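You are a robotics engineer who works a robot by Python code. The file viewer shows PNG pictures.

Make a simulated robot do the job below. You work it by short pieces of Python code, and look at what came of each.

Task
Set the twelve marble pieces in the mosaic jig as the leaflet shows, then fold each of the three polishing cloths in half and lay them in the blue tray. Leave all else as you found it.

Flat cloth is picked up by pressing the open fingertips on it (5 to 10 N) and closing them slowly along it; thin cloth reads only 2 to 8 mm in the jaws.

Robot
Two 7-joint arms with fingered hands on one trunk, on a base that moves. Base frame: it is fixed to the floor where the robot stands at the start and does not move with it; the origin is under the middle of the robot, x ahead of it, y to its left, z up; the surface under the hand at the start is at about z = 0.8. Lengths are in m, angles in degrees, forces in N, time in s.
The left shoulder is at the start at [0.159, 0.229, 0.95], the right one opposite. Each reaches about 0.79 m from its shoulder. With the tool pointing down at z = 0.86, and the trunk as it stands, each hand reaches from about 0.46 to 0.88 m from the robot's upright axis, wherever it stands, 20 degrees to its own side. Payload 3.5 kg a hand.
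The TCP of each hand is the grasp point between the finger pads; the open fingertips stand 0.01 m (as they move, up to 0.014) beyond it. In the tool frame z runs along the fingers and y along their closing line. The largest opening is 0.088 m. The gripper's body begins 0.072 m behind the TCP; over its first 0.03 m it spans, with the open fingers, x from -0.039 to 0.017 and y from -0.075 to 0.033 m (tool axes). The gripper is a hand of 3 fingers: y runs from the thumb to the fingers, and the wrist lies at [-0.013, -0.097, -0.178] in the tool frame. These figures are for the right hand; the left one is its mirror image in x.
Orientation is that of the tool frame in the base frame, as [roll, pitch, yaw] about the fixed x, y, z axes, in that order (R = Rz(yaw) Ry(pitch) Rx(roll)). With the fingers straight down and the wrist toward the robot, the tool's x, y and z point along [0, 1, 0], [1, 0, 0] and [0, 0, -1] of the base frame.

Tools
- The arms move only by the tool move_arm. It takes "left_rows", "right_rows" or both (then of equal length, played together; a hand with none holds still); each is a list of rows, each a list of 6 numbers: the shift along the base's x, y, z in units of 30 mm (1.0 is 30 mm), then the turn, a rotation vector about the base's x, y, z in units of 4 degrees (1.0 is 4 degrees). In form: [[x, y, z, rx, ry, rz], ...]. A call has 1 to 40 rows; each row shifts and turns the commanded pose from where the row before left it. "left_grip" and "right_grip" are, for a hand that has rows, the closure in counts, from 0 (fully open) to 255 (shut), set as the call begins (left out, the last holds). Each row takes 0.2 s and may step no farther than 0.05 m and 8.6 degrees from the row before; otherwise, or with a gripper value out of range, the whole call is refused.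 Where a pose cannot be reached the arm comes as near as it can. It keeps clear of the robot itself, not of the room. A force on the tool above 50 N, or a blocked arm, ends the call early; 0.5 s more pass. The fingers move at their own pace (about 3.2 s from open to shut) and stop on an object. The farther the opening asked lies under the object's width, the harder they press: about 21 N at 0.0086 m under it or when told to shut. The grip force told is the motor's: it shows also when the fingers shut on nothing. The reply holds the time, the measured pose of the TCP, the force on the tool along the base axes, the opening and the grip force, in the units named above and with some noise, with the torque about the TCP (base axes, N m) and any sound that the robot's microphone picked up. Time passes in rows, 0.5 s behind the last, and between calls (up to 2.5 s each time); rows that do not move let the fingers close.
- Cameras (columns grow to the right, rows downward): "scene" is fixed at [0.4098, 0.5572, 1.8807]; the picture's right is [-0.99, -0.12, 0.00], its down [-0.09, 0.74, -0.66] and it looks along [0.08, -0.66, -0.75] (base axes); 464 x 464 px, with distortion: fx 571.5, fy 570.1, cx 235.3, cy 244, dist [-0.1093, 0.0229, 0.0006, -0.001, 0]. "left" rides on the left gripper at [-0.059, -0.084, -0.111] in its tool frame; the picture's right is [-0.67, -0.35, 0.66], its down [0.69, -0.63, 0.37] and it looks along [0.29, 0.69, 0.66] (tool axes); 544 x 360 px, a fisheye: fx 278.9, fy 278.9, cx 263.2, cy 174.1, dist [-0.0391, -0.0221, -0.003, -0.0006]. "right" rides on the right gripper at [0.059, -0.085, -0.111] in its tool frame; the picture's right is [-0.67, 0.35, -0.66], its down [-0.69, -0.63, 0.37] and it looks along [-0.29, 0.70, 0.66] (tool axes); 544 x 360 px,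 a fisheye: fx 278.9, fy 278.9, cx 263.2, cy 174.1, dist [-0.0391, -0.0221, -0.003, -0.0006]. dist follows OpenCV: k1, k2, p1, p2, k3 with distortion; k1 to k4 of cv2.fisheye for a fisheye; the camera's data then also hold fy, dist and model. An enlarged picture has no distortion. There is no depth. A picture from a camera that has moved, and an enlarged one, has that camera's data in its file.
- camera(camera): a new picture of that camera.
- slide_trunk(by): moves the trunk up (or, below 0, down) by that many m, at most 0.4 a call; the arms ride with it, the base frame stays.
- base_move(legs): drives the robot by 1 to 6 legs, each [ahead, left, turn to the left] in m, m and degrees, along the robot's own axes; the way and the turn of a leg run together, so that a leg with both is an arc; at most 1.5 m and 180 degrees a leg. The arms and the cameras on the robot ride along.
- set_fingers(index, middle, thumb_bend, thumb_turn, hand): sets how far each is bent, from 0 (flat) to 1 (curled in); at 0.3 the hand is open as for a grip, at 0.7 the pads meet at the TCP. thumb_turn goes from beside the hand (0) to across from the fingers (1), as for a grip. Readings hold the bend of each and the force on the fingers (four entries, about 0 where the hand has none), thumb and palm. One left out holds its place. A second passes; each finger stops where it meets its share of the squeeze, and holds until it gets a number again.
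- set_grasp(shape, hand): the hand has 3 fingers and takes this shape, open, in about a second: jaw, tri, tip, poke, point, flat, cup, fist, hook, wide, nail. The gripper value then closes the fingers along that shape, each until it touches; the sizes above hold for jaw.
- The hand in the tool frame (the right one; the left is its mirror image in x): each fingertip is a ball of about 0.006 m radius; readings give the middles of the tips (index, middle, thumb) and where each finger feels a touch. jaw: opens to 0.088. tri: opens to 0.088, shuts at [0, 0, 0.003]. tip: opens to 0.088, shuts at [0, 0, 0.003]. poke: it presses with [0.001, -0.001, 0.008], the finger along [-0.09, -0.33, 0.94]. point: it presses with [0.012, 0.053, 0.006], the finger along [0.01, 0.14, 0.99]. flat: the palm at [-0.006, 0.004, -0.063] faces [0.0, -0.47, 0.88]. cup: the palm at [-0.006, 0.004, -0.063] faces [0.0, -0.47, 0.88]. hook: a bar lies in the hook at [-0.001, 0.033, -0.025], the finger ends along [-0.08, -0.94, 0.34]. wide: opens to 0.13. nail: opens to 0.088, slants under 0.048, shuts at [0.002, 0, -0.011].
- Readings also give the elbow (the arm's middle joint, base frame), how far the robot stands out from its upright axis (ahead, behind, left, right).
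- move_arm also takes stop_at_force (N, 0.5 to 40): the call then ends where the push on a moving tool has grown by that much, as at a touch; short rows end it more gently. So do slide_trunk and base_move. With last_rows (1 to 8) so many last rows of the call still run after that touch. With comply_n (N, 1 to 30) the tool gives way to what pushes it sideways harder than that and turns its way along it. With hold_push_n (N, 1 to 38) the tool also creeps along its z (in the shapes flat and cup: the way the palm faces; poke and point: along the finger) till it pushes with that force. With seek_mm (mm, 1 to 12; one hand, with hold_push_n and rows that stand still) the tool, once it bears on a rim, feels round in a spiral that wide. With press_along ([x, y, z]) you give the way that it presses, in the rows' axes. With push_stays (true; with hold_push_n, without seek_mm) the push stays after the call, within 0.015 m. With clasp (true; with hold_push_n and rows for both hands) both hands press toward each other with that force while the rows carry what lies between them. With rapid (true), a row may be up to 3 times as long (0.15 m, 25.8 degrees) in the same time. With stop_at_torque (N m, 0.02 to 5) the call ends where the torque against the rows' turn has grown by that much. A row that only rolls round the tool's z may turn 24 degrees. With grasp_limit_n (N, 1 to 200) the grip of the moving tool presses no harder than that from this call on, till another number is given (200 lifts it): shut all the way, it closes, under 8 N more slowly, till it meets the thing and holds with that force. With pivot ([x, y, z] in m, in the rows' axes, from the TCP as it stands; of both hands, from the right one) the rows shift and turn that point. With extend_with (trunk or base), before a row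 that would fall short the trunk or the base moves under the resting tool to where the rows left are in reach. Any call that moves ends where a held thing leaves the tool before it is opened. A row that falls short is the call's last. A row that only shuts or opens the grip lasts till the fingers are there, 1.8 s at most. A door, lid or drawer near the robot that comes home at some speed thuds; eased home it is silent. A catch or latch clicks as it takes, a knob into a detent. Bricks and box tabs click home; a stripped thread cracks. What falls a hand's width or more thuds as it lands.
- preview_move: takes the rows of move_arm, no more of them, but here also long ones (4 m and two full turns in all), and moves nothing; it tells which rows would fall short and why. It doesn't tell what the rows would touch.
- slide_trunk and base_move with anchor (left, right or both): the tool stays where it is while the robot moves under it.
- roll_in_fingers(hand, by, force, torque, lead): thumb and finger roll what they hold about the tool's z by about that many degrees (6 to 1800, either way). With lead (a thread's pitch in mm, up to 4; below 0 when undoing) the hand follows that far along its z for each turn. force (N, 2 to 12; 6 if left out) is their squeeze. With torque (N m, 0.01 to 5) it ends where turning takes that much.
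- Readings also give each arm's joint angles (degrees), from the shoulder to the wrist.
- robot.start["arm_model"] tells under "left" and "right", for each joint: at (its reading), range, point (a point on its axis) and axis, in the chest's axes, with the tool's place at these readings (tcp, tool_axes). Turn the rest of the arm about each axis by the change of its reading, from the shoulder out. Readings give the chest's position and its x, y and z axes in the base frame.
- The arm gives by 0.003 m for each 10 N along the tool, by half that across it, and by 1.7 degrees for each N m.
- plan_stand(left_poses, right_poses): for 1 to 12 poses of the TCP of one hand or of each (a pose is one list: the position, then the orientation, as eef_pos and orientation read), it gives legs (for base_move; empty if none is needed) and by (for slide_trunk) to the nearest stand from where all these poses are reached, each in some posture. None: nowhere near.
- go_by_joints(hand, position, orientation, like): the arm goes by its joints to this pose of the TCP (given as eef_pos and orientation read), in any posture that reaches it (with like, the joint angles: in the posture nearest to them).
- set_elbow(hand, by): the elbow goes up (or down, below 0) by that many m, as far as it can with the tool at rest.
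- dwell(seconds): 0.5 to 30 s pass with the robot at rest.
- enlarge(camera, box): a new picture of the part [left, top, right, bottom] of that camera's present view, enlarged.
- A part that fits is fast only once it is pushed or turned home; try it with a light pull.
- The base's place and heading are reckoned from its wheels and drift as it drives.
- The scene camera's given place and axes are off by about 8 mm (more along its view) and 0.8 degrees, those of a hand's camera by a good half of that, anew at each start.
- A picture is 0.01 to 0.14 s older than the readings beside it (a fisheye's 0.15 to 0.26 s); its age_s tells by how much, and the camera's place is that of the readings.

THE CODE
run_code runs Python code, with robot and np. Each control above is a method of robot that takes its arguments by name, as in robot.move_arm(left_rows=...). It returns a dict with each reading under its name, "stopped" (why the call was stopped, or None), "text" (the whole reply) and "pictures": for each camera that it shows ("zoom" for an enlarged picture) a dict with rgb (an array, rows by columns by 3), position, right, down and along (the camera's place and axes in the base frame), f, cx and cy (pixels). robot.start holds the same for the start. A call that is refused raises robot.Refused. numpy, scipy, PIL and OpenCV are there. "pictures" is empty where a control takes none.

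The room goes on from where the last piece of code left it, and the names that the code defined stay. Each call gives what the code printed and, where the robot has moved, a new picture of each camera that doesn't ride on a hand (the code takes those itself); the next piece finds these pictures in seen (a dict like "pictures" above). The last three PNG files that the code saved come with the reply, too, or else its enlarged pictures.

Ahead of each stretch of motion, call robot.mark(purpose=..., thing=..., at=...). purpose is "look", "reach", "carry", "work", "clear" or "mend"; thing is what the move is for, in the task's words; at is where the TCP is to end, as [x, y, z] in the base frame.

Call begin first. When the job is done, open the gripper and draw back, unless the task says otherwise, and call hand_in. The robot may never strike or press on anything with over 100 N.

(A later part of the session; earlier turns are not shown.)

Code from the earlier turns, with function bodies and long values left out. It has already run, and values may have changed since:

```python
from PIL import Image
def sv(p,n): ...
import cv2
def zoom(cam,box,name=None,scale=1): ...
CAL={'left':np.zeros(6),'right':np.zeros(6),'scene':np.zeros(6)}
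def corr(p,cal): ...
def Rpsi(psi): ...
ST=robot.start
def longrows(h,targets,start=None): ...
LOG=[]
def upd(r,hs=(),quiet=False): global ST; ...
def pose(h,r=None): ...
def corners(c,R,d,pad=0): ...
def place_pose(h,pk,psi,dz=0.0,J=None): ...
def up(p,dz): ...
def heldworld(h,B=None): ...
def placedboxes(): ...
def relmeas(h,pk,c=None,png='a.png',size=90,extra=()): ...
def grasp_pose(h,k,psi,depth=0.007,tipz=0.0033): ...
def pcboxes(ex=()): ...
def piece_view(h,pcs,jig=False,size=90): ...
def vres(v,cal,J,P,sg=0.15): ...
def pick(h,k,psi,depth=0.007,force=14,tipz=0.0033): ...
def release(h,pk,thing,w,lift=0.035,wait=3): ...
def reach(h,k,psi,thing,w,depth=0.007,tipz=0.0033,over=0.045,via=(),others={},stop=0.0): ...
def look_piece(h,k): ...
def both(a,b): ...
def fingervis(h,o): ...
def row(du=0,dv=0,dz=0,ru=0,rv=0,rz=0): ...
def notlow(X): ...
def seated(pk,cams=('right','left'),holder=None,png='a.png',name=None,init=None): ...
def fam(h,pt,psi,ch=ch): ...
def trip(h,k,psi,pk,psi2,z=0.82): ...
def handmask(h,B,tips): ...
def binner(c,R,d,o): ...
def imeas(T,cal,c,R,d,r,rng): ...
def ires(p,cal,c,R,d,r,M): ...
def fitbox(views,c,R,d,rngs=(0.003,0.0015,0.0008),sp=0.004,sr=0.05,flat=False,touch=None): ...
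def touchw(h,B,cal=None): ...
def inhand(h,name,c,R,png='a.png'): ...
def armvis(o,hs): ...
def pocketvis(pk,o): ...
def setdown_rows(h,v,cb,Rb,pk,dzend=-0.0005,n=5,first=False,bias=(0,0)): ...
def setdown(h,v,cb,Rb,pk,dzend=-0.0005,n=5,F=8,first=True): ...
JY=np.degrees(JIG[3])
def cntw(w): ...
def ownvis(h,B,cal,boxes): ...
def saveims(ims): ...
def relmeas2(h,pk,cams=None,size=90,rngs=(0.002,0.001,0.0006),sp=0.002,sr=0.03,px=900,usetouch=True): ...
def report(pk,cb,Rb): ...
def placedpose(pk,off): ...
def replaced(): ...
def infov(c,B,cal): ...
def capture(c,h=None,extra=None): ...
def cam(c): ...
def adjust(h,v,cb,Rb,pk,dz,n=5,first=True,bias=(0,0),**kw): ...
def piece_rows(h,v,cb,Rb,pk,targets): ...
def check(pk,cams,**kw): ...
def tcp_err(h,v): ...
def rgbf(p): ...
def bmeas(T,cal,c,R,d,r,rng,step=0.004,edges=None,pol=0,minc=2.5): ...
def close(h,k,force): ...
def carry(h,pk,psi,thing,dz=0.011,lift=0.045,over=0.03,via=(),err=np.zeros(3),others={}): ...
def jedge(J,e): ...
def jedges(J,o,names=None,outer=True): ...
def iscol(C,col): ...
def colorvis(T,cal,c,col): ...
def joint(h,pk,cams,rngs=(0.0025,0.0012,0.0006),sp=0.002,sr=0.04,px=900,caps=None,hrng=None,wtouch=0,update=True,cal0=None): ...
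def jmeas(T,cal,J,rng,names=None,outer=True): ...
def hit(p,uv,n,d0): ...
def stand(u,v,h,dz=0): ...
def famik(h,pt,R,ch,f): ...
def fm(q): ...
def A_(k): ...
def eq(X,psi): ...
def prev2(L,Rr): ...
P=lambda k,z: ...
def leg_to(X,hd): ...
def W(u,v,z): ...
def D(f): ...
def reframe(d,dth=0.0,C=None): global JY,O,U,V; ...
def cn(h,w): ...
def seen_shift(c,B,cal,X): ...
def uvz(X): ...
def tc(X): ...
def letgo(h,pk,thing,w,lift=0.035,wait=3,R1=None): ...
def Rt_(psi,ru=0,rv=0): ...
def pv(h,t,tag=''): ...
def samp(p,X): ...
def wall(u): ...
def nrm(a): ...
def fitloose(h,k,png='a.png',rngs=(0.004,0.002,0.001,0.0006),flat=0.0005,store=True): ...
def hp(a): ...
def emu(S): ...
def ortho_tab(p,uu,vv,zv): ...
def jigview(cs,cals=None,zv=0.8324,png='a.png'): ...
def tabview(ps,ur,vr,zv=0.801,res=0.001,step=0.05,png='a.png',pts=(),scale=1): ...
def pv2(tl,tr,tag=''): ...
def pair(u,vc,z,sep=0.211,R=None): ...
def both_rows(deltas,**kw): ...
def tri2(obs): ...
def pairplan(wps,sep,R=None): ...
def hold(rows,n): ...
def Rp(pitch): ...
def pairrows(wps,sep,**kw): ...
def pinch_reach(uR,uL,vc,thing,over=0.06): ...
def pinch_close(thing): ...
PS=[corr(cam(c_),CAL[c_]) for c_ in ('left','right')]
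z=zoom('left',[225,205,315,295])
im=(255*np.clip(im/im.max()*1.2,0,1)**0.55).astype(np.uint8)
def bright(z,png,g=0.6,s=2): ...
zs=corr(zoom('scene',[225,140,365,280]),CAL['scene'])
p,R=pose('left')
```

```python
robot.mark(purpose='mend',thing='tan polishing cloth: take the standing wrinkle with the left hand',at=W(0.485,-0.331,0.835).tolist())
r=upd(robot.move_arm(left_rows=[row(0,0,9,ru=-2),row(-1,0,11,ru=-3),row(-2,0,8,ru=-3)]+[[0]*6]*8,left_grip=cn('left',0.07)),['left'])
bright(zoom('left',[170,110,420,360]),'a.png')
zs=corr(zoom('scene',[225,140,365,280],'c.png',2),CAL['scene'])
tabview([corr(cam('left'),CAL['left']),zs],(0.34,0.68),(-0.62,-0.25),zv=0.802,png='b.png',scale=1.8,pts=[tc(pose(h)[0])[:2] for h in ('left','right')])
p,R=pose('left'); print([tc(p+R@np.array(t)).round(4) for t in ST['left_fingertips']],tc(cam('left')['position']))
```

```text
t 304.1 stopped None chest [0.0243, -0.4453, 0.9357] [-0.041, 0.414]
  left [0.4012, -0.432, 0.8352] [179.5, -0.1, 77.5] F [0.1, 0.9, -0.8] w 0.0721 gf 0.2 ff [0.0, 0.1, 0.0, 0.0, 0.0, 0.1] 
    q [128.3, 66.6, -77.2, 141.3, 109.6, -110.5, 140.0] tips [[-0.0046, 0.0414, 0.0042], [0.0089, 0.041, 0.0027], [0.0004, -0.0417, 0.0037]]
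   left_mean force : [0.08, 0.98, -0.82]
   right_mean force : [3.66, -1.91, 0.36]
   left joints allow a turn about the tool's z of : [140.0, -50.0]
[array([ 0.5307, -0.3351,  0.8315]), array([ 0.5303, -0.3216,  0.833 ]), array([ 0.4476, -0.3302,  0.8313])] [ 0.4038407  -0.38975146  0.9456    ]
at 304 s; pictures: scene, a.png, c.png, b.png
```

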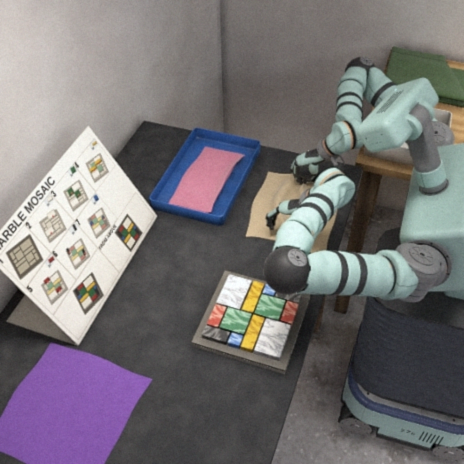

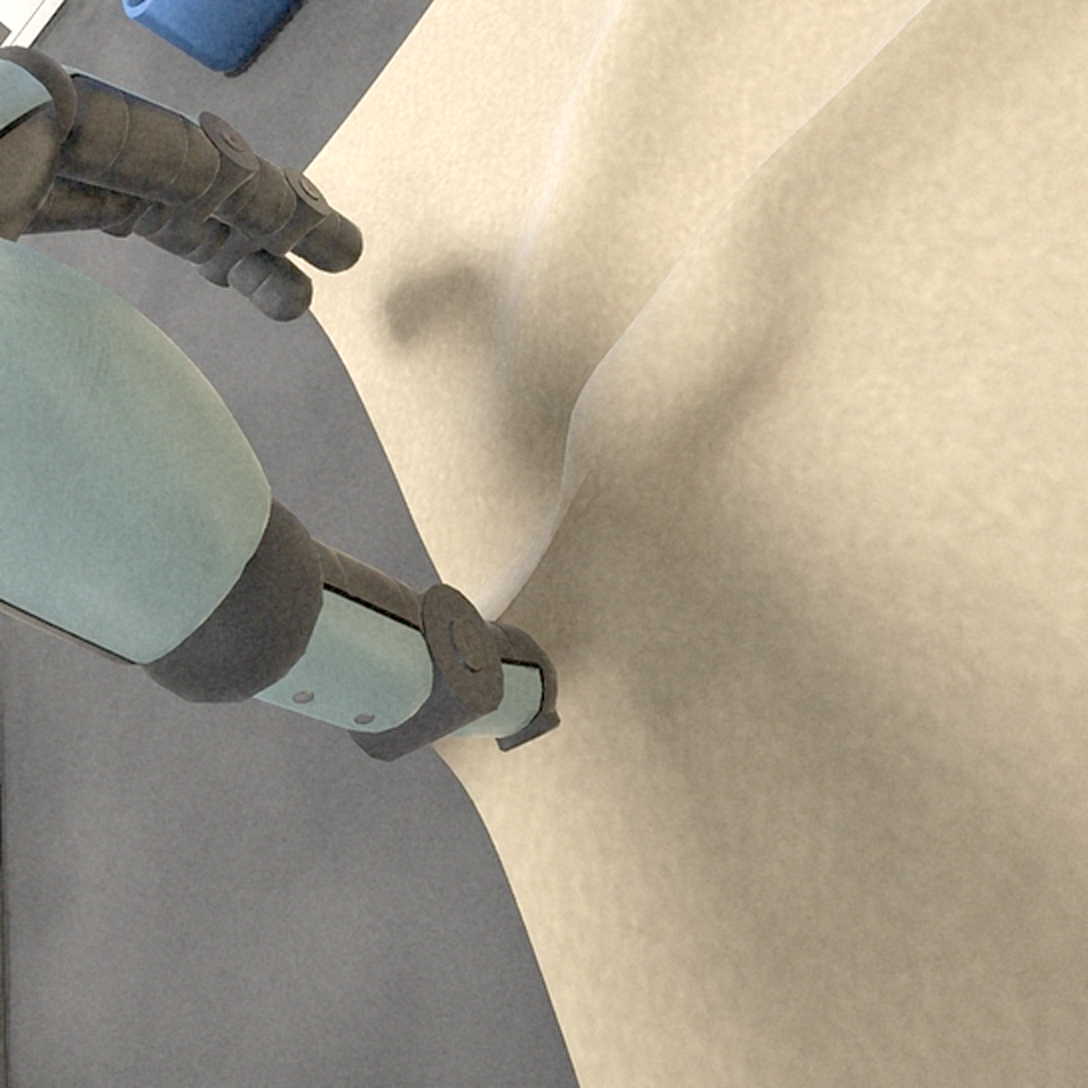

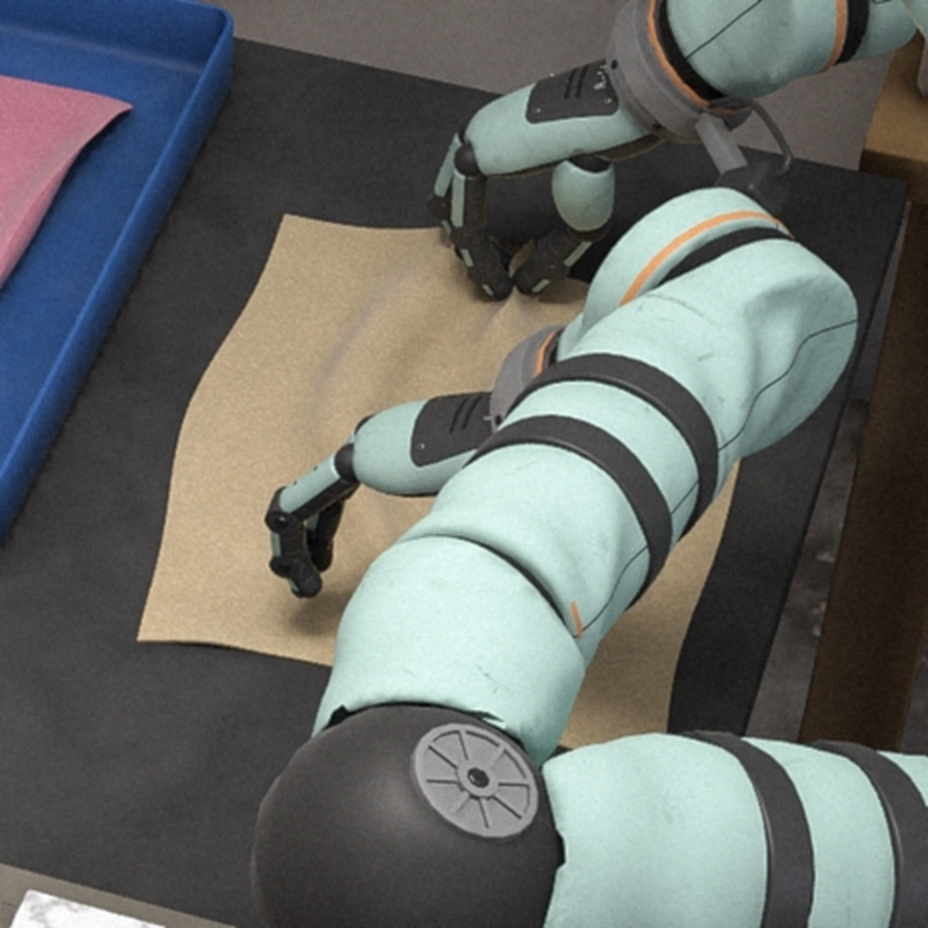

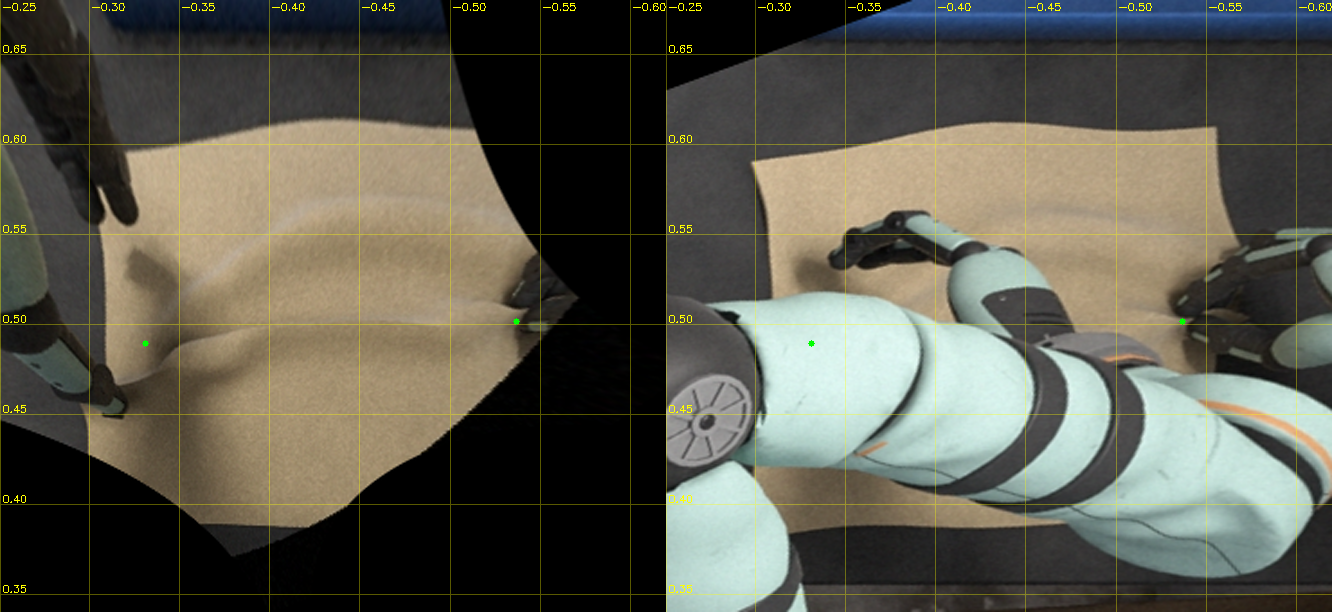

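```python
p,R=pose('left'); R1=Rpsi(JY)
tg=[(W(0.484,-0.333,0.830),R1),(W(0.481,-0.334,0.823),R1),(W(0.481,-0.334,0.817),R1),(W(0.481,-0.334,0.8145),R1)]
r=upd(robot.move_arm(left_rows=longrows('left',tg)),['left'])
bright(zoom('left',[170,110,420,360]),'c.png')
r=upd(robot.move_arm(left_rows=[row(1.4,0,0)]*8+[[0]*6]*3,left_grip=cn('left',0.02)),['left'])
bright(zoom('left',[180,130,370,320]),'a.png')
zs=corr(zoom('scene',[225,140,365,280]),CAL['scene'])
tabview([corr(cam('left'),CAL['left']),zs],(0.34,0.68),(-0.62,-0.25),zv=0.802,png='b.png',scale=1.8,pts=[tc(pose(h)[0])[:2] for h in ('left','right')])
p,R=pose('left'); print([tc(p+R@np.array(t)).round(4) for t in ST['left_fingertips']],tc(cam('left')['position']))
```

```text
t 305.3 stopped None chest [0.0243, -0.4453, 0.9357] [-0.041, 0.414]
  left [0.3922, -0.433, 0.8142] [180.0, 0.1, 77.4] F [1.5, 0.9, 0.4] w 0.0721 gf 0.1 ff [0.0, 0.0, 0.0, 0.0, 0.0, 0.0] 
    q [126.5, 64.8, -79.3, 143.4, 106.4, -110.4, 143.6] tips [[-0.0046, 0.0414, 0.0042], [0.0089, 0.041, 0.0027], [0.0004, -0.0417, 0.0037]]
   left joints allow a turn about the tool's z of : [140.0, -40.0]
t 307.6 stopped None chest [0.0243, -0.4453, 0.9357] [-0.041, 0.414]
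  left [0.4033, -0.4351, 0.814] [180.0, 0.1, 77.5] F [0.2, 1.0, -0.8] w 0.0189 gf 0.0 ff [0.1, 0.0, 0.1, 0.0, 0.0, 0.0] 
    q [125.3, 65.1, -78.8, 141.4, 105.2, -109.7, 140.9] tips [[-0.005, 0.0159, 0.0027], [0.0094, 0.0162, 0.0027], [0.0, -0.016, 0.0028]]
   left_mean force : [0.21, 1.03, -0.79]
   right_mean force : [3.66, -1.87, 0.75]
   left joints allow a turn about the tool's z of : [140.0, -50.0]
[array([ 0.5079, -0.3381,  0.8115]), array([ 0.5082, -0.3237,  0.8115]), array([ 0.476 , -0.3331,  0.8115])] [ 0.40761742 -0.39198224  0.9254    ]
at 308 s; pictures: scene, c.png, a.png, b.png
```

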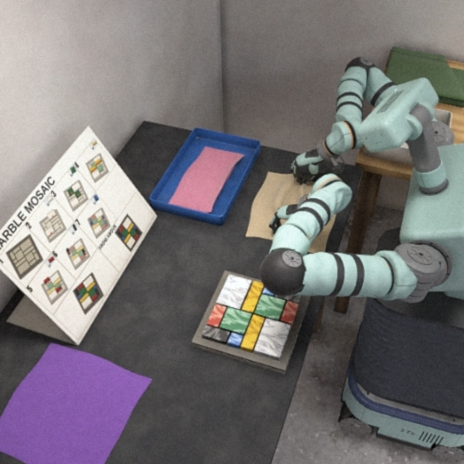

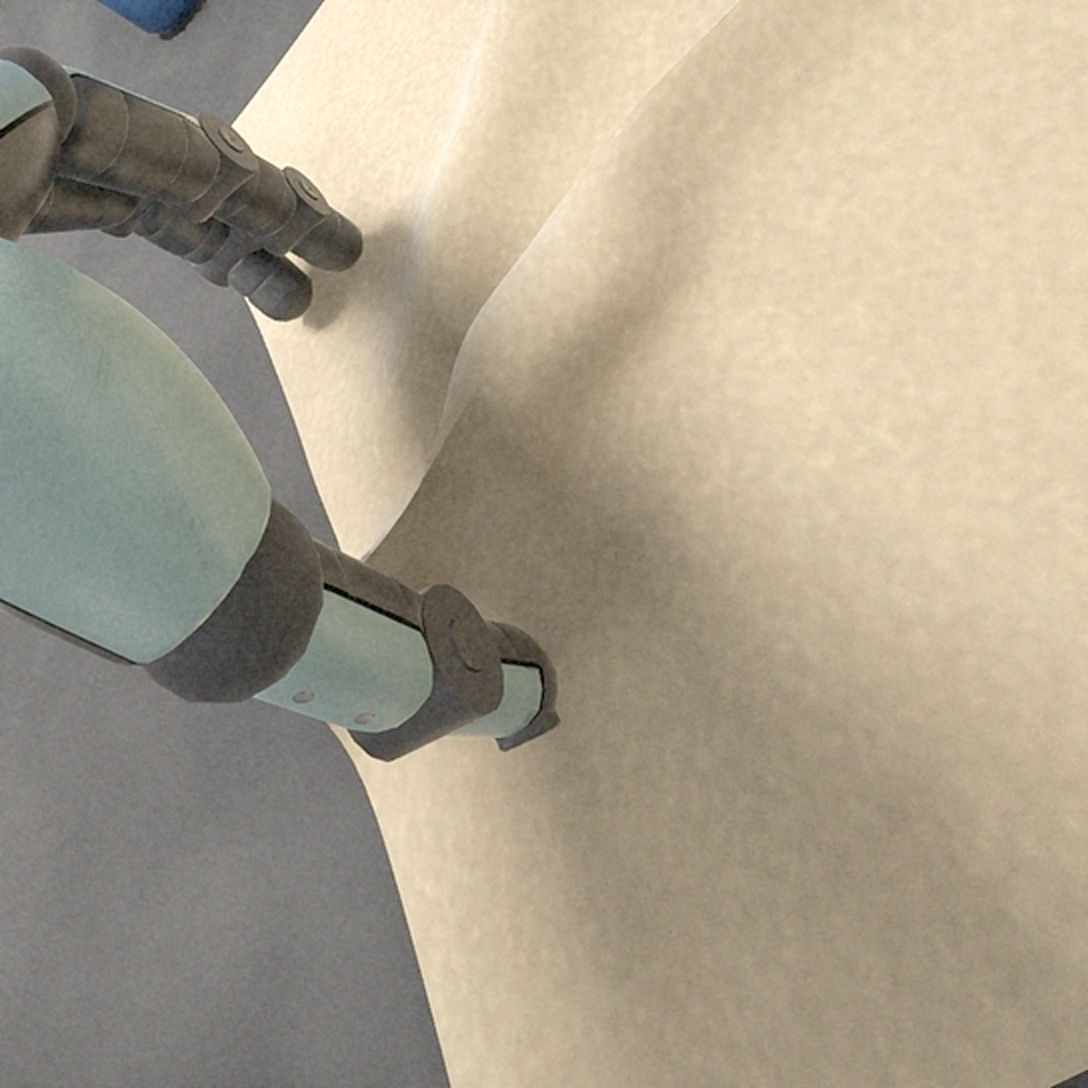

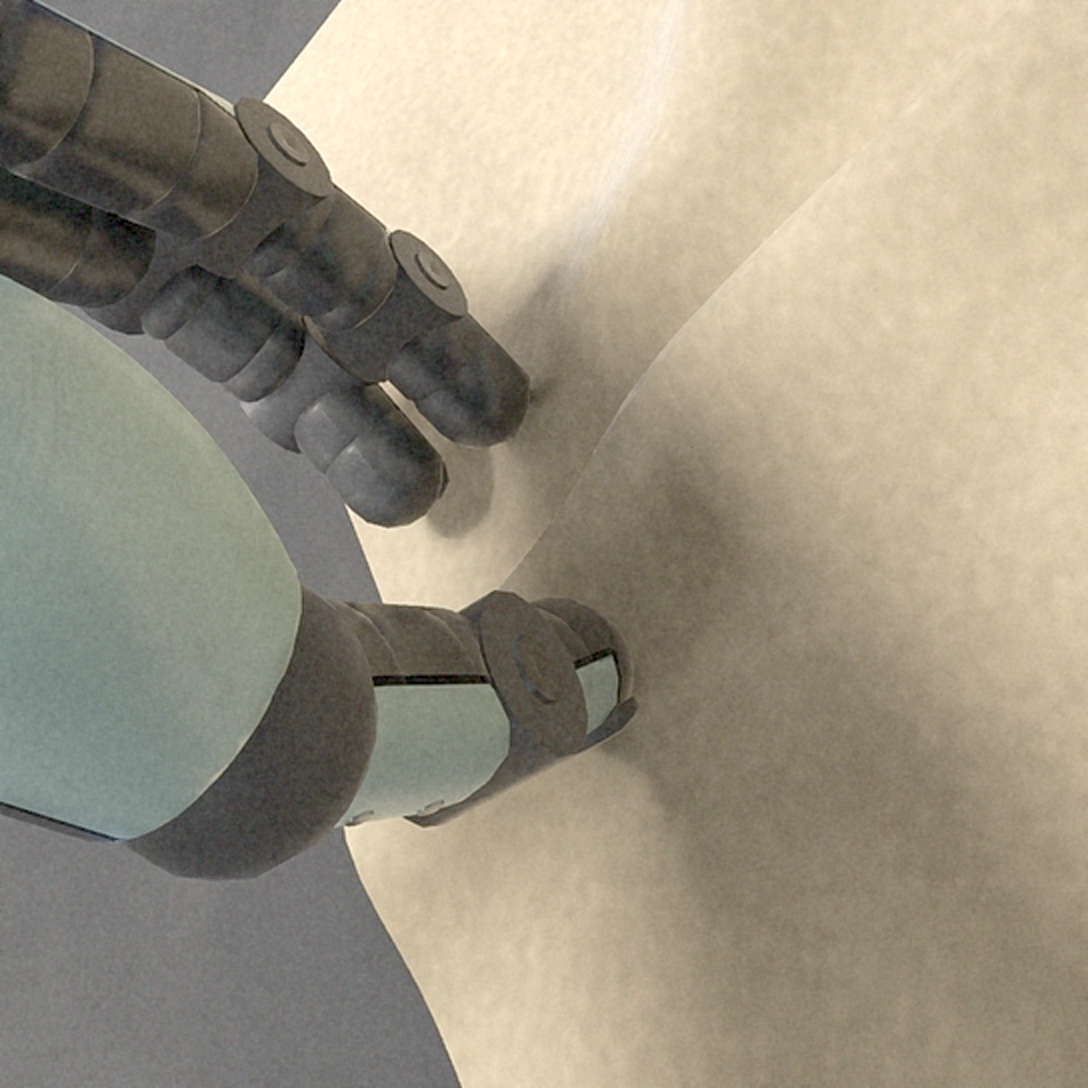

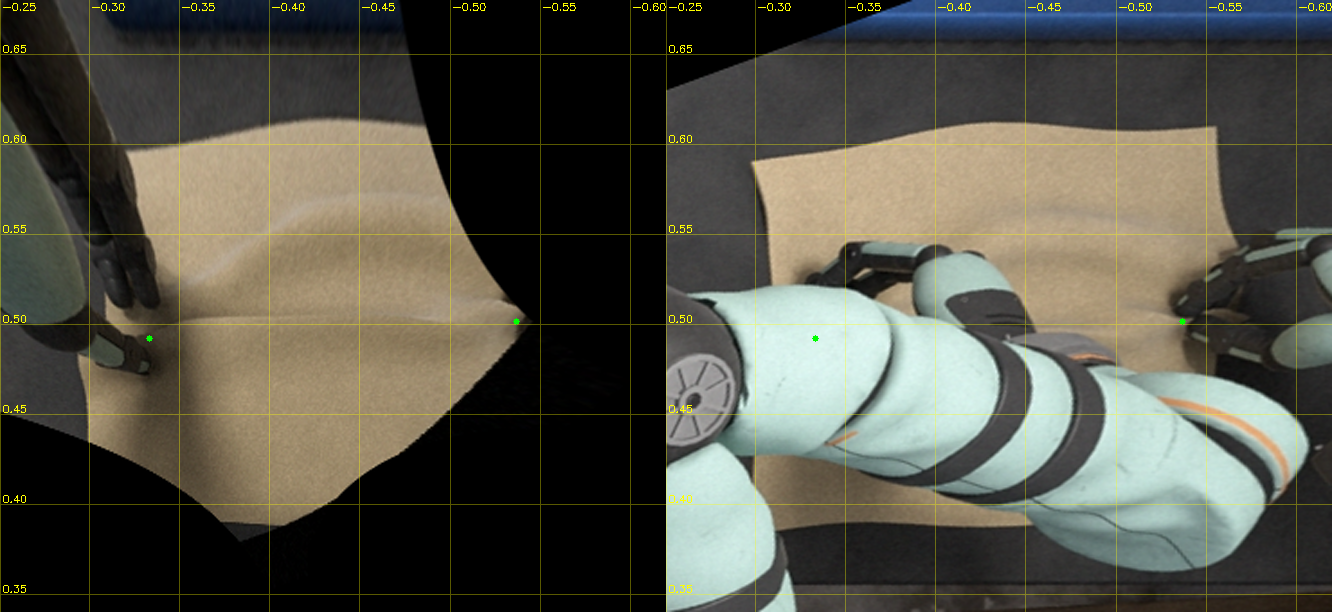

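```python
r=upd(robot.move_arm(left_rows=[row(1,0,0)]*2+[[0]*6]*6,left_grip=255,grasp_limit_n=10),['left','right'])
bright(zoom('left',[220,165,330,275]),'a.png'); sv(cam('left'),'b.png'); bright(zoom('right',[200,165,310,275]),'c.png')
```

```text
t 309.4 stopped None chest [0.0243, -0.4453, 0.9357] [-0.041, 0.414]
  left [0.4052, -0.4363, 0.8139] [180.0, 0.1, 77.5] F [0.3, 0.4, -0.8] w 0.0 gf 9.8 ff [0.0, 0.1, 0.1, 0.0, 0.0, 0.0] 
    q [125.1, 65.0, -78.8, 141.0, 105.0, -109.6, 140.5] tips [[-0.0041, 0.0004, 0.0028], [0.0089, -0.0013, 0.0032], [0.001, -0.0036, 0.0041]]
  right [0.3675, -0.6364, 0.8119] [179.9, 0.0, 77.1] F [3.6, -2.0, 0.8] w 0.0099 gf 14.5 ff [0.1, 0.0, 0.1, 0.0, 0.2, 0.0] 
    q [115.9, 68.7, -70.2, 142.0, 105.6, -114.4, 137.9] tips [[0.0049, 0.0074, 0.0011], [-0.0091, 0.0115, 0.002], [0.0003, -0.003, -0.0005]]
   left_mean force : [0.24, 0.5, -0.78]
   right_mean force : [3.68, -1.87, 0.73]
   left joints allow a turn about the tool's z of : [140.0, -50.0]
at 310 s; pictures: scene, a.png, b.png, c.png
```

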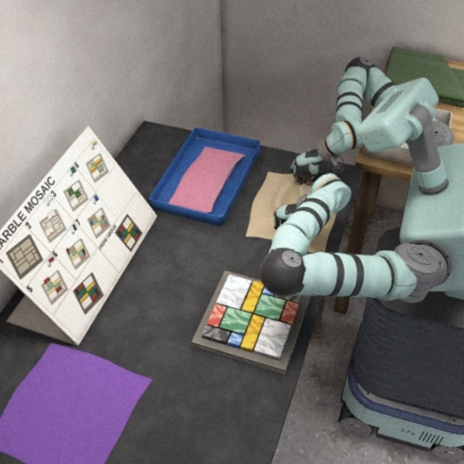

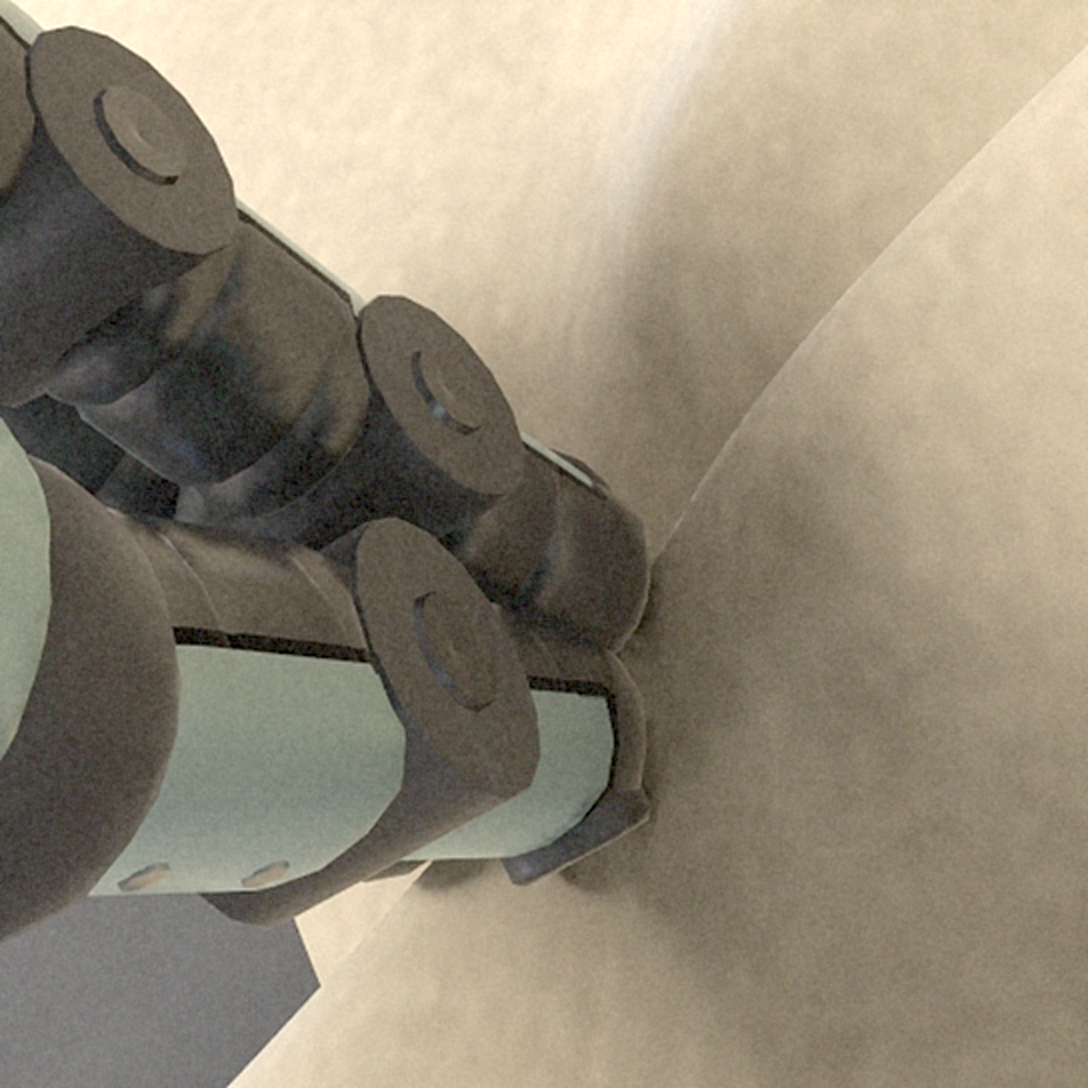

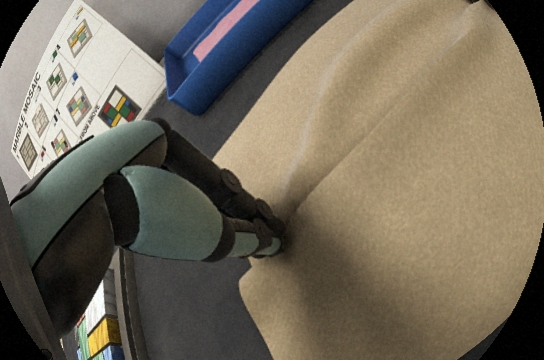

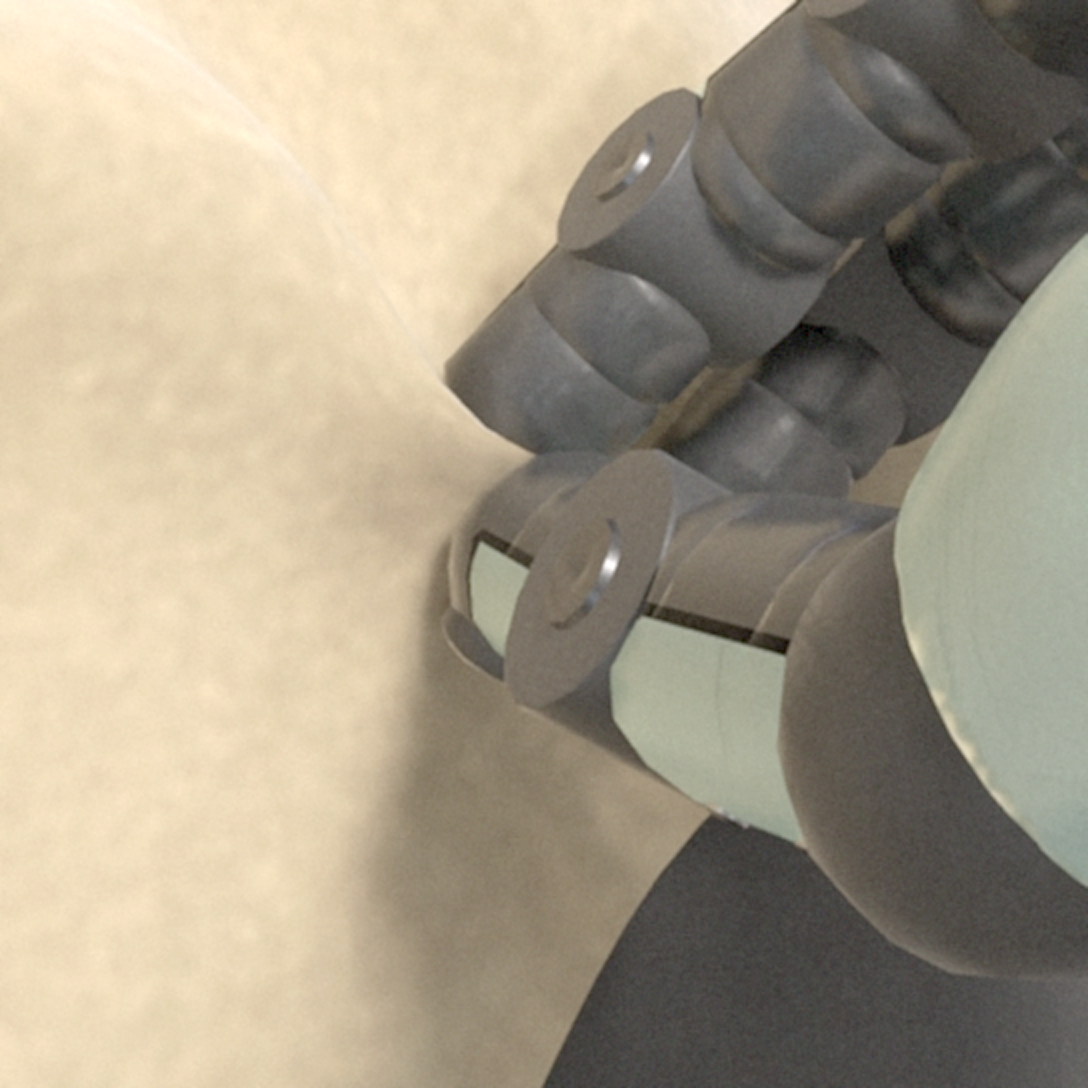

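```python
robot.mark(purpose='mend',thing='tan polishing cloth: pinch the ridge with the left hand',at=W(0.493,-0.334,0.8105).tolist())
r=upd(robot.move_arm(left_rows=[row(0,0,1.5)]+[[0]*6]*6,left_grip=cn('left',0.044)),['left'])
r=upd(robot.move_arm(left_rows=[[0]*6]*6,hold_push_n=7),['left'])
bright(zoom('left',[180,130,370,320]),'a.png')
zs=corr(zoom('scene',[225,140,365,280]),CAL['scene'])
tabview([corr(cam('left'),CAL['left']),zs],(0.34,0.68),(-0.62,-0.25),zv=0.802,png='b.png',scale=1.8,pts=[tc(pose(h)[0])[:2] for h in ('left','right')])
p,R=pose('left'); print([tc(p+R@np.array(t)).round(4) for t in ST['left_fingertips']])
```

```text
t 311.6 stopped None chest [0.0243, -0.4453, 0.9357] [-0.041, 0.414]
  left [0.4052, -0.4365, 0.8154] [180.0, 0.1, 77.5] F [0.2, 1.8, -1.3] w 0.0419 gf 0.1 ff [0.1, 0.1, 0.1, 0.0, 0.0, 0.0] 
    q [125.4, 65.0, -78.7, 140.9, 105.3, -109.6, 140.4] tips [[-0.005, 0.0281, 0.0022], [0.0092, 0.0283, 0.0029], [0.0001, -0.0283, 0.0032]]
   left_mean force : [0.22, 1.81, -1.26]
   right_mean force : [3.66, -1.87, 0.74]
   left joints allow a turn about the tool's z of : [140.0, -50.0]
t 313.0 stopped None chest [0.0234, -0.4453, 0.9359] [-0.041, 0.414]
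  left [0.4055, -0.4366, 0.8105] [179.8, 0.1, 77.5] F [1.3, 0.9, 8.5] w 0.0435 gf 0.1 ff [0.0, 0.0, 0.0, 0.0, 0.0, 0.1] 
    q [124.5, 64.8, -79.1, 141.0, 103.9, -109.5, 140.7] tips [[-0.005, 0.0281, 0.0022], [0.0092, 0.0283, 0.0029], [0.0001, -0.0283, 0.0032]]
   left_mean force : [0.84, 1.22, 4.27]
   right_mean force : [3.92, -1.98, 0.88]
   left joints allow a turn about the tool's z of : [140.0, -50.0]
[array([ 0.5225, -0.3391,  0.8085]), array([ 0.5227, -0.3249,  0.8077]), array([ 0.4661, -0.334 ,  0.8073])]
at 313 s; pictures: scene, a.png, b.png
```

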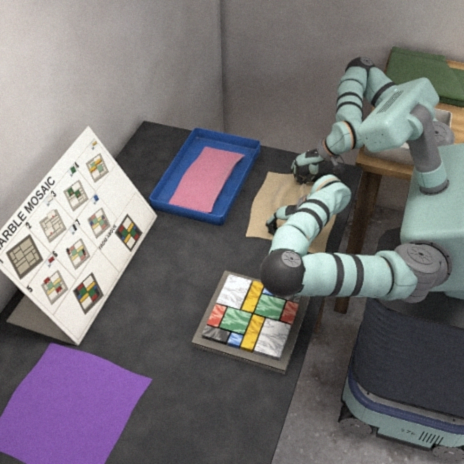

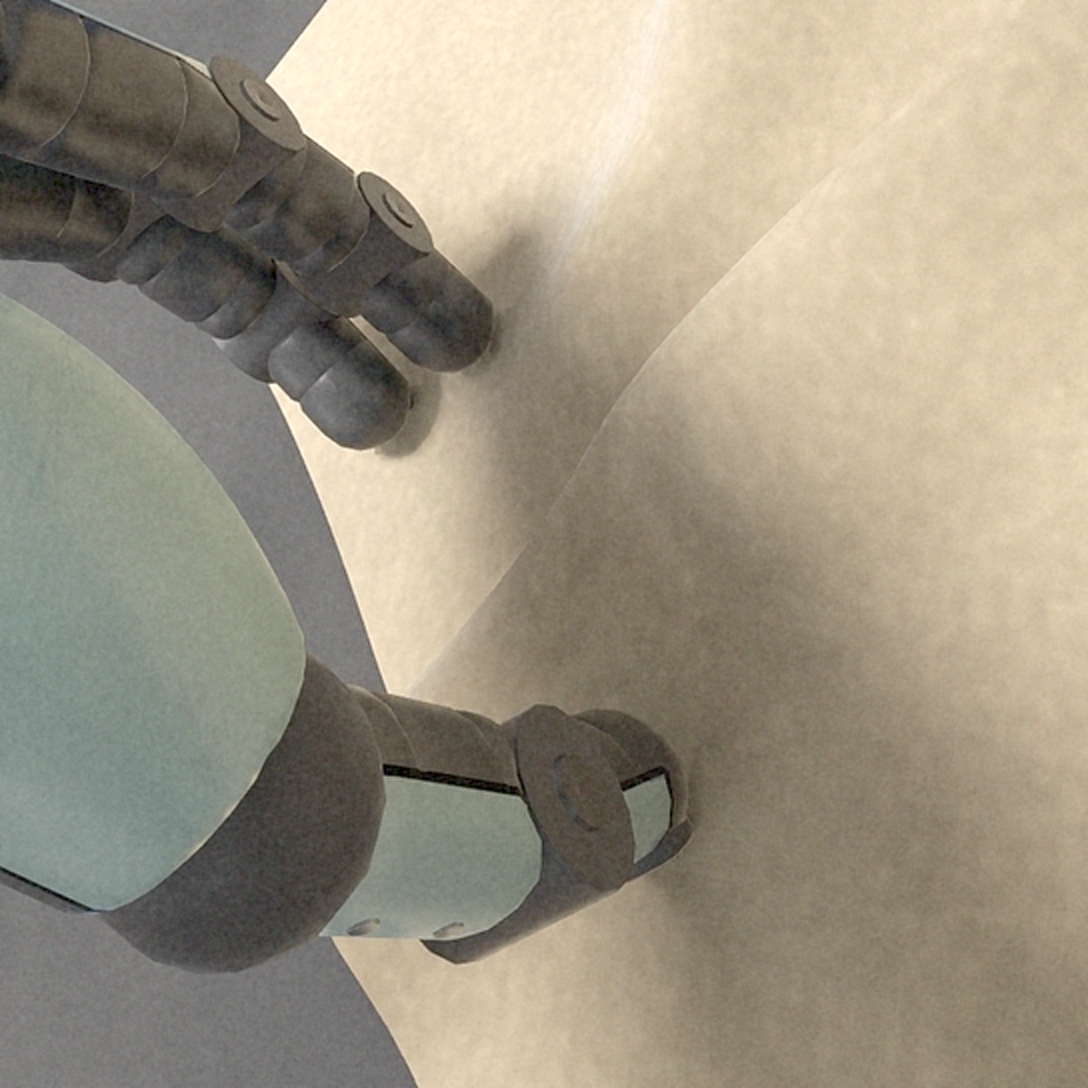

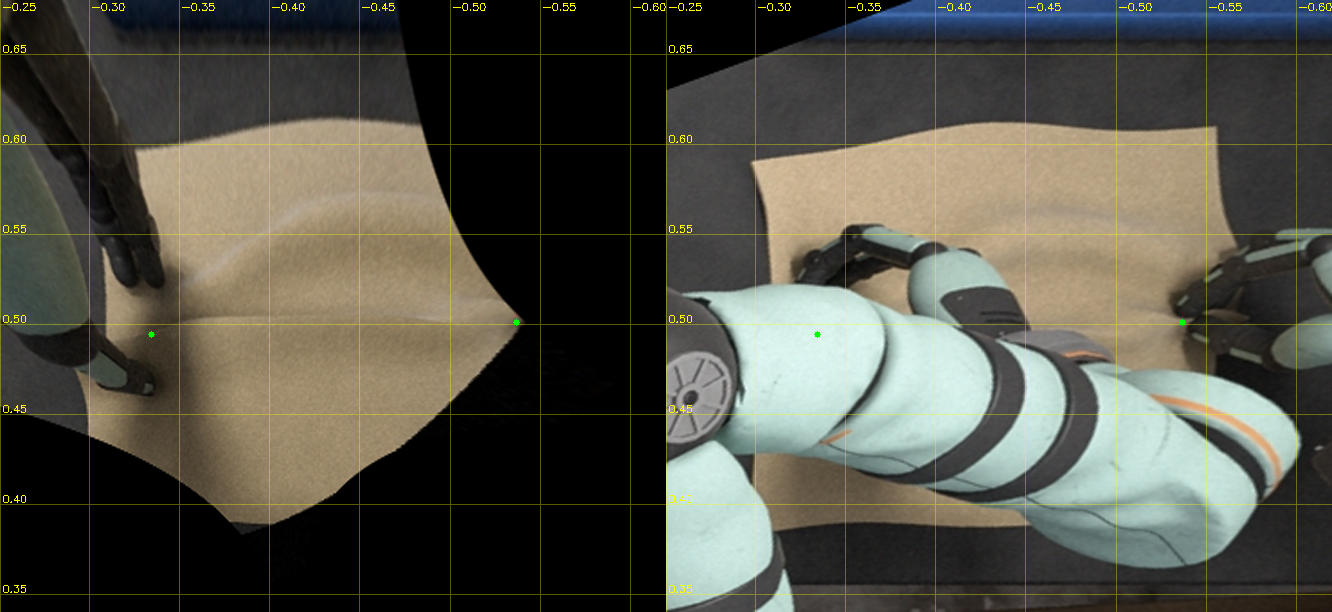

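```python
r=upd(robot.move_arm(left_rows=[[0]*6]*2,left_grip=255,hold_push_n=7,grasp_limit_n=15),['left','right'])
bright(zoom('left',[220,165,330,275]),'a.png'); sv(cam('left'),'c.png')
zs=corr(zoom('scene',[225,140,365,280]),CAL['scene'])
tabview([corr(cam('left'),CAL['left']),zs],(0.34,0.68),(-0.62,-0.25),zv=0.802,png='b.png',scale=1.8,pts=[tc(pose(h)[0])[:2] for h in ('left','right')])
```

```text
t 315.1 stopped None chest [0.0243, -0.4454, 0.9356] [-0.041, 0.414]
  left [0.4056, -0.4365, 0.8093] [-179.9, 0.2, 77.4] F [1.1, 1.3, 1.1] w 0.0195 gf 15.3 ff [0.2, 0.0, 0.0, 0.1, 0.1, 0.1] 
    q [124.4, 64.9, -79.0, 141.0, 104.0, -109.3, 140.6] tips [[-0.0053, 0.005, 0.001], [0.0092, 0.0204, 0.002], [-0.0013, -0.0023, -0.0022]]
  right [0.3675, -0.6365, 0.812] [179.9, 0.0, 77.2] F [3.7, -2.0, 0.9] w 0.0099 gf 14.7 ff [0.0, 0.0, 0.1, 0.1, 0.1, 0.0] 
    q [115.9, 68.7, -70.2, 142.0, 105.6, -114.4, 137.9] tips [[0.0049, 0.0074, 0.0011], [-0.0091, 0.0115, 0.002], [0.0003, -0.003, -0.0005]]
   left_mean force : [1.5, 1.05, 2.87]
   right_mean force : [3.59, -2.04, 1.11]
   left joints allow a turn about the tool's z of : [140.0, -50.0]
at 316 s; pictures: scene, a.png, c.png, b.png
```

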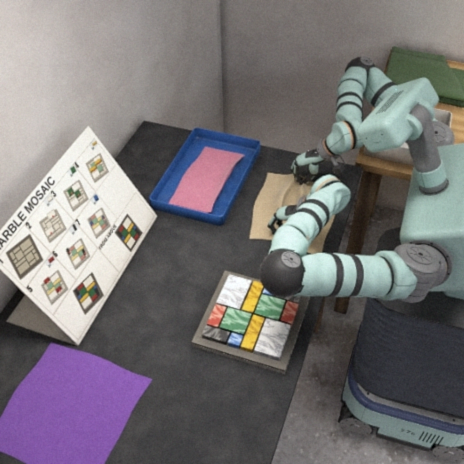

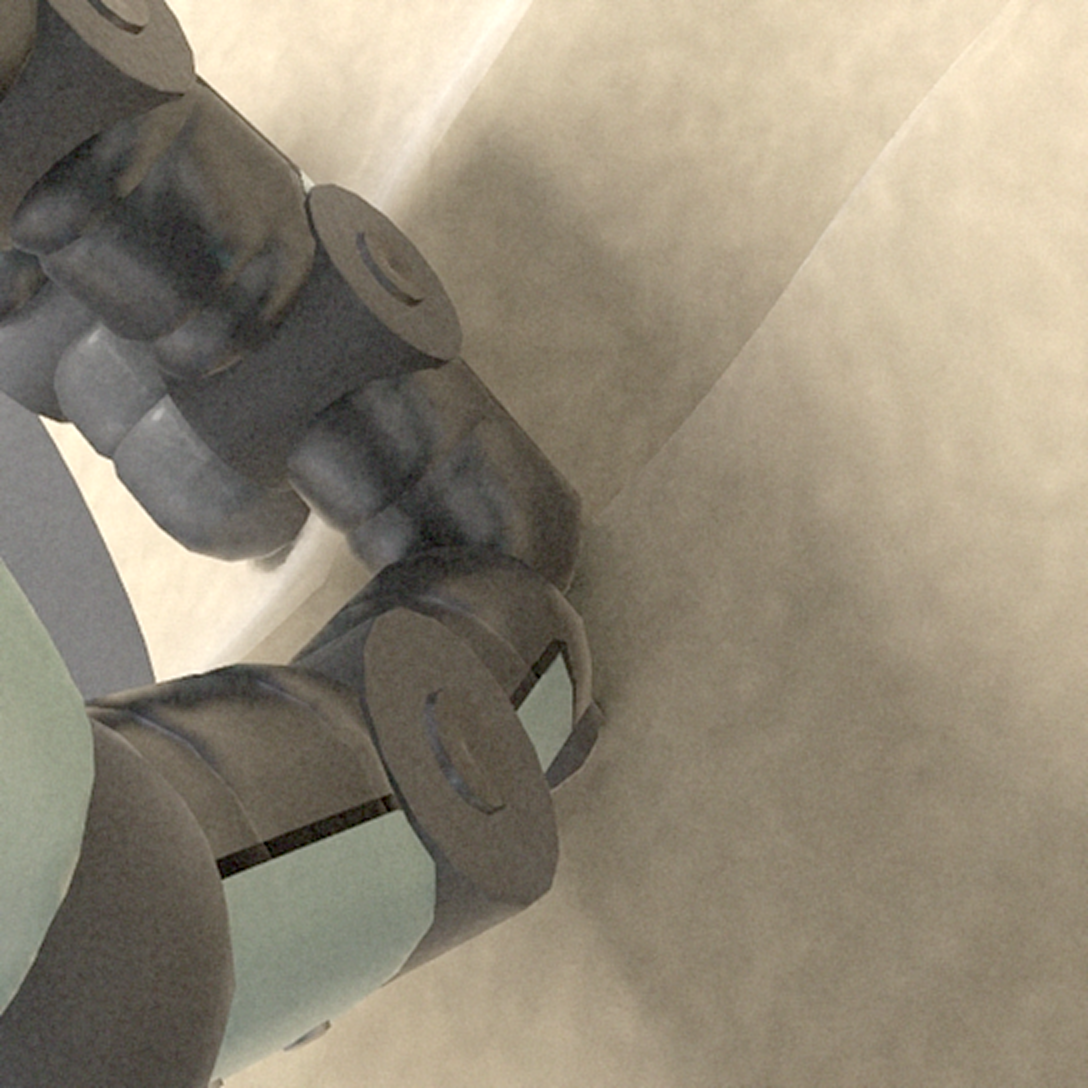

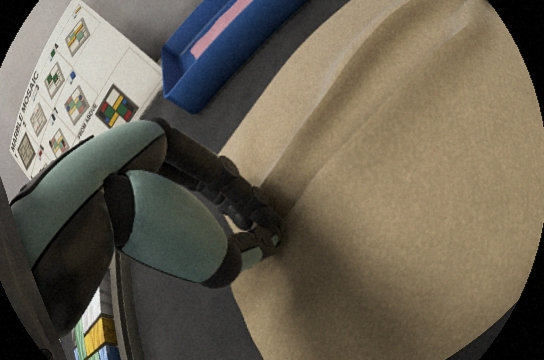

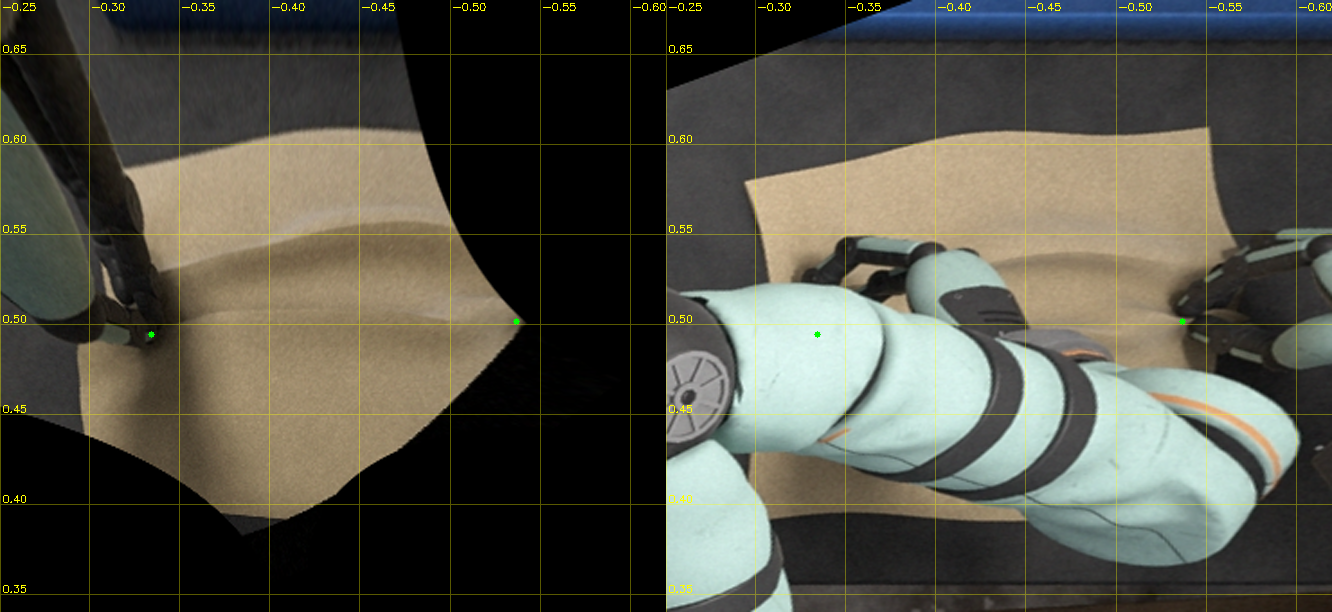

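```python
bright(zoom('scene',[285,165,320,200]),'a.png',g=0.7)
bright(zoom('left',[430,-0,530,100]),'b.png',g=0.8)
bright(zoom('right',[20,0,140,120]),'c.png',g=0.8)
```

```text
at 316 s; pictures: a.png, b.png, c.png
```

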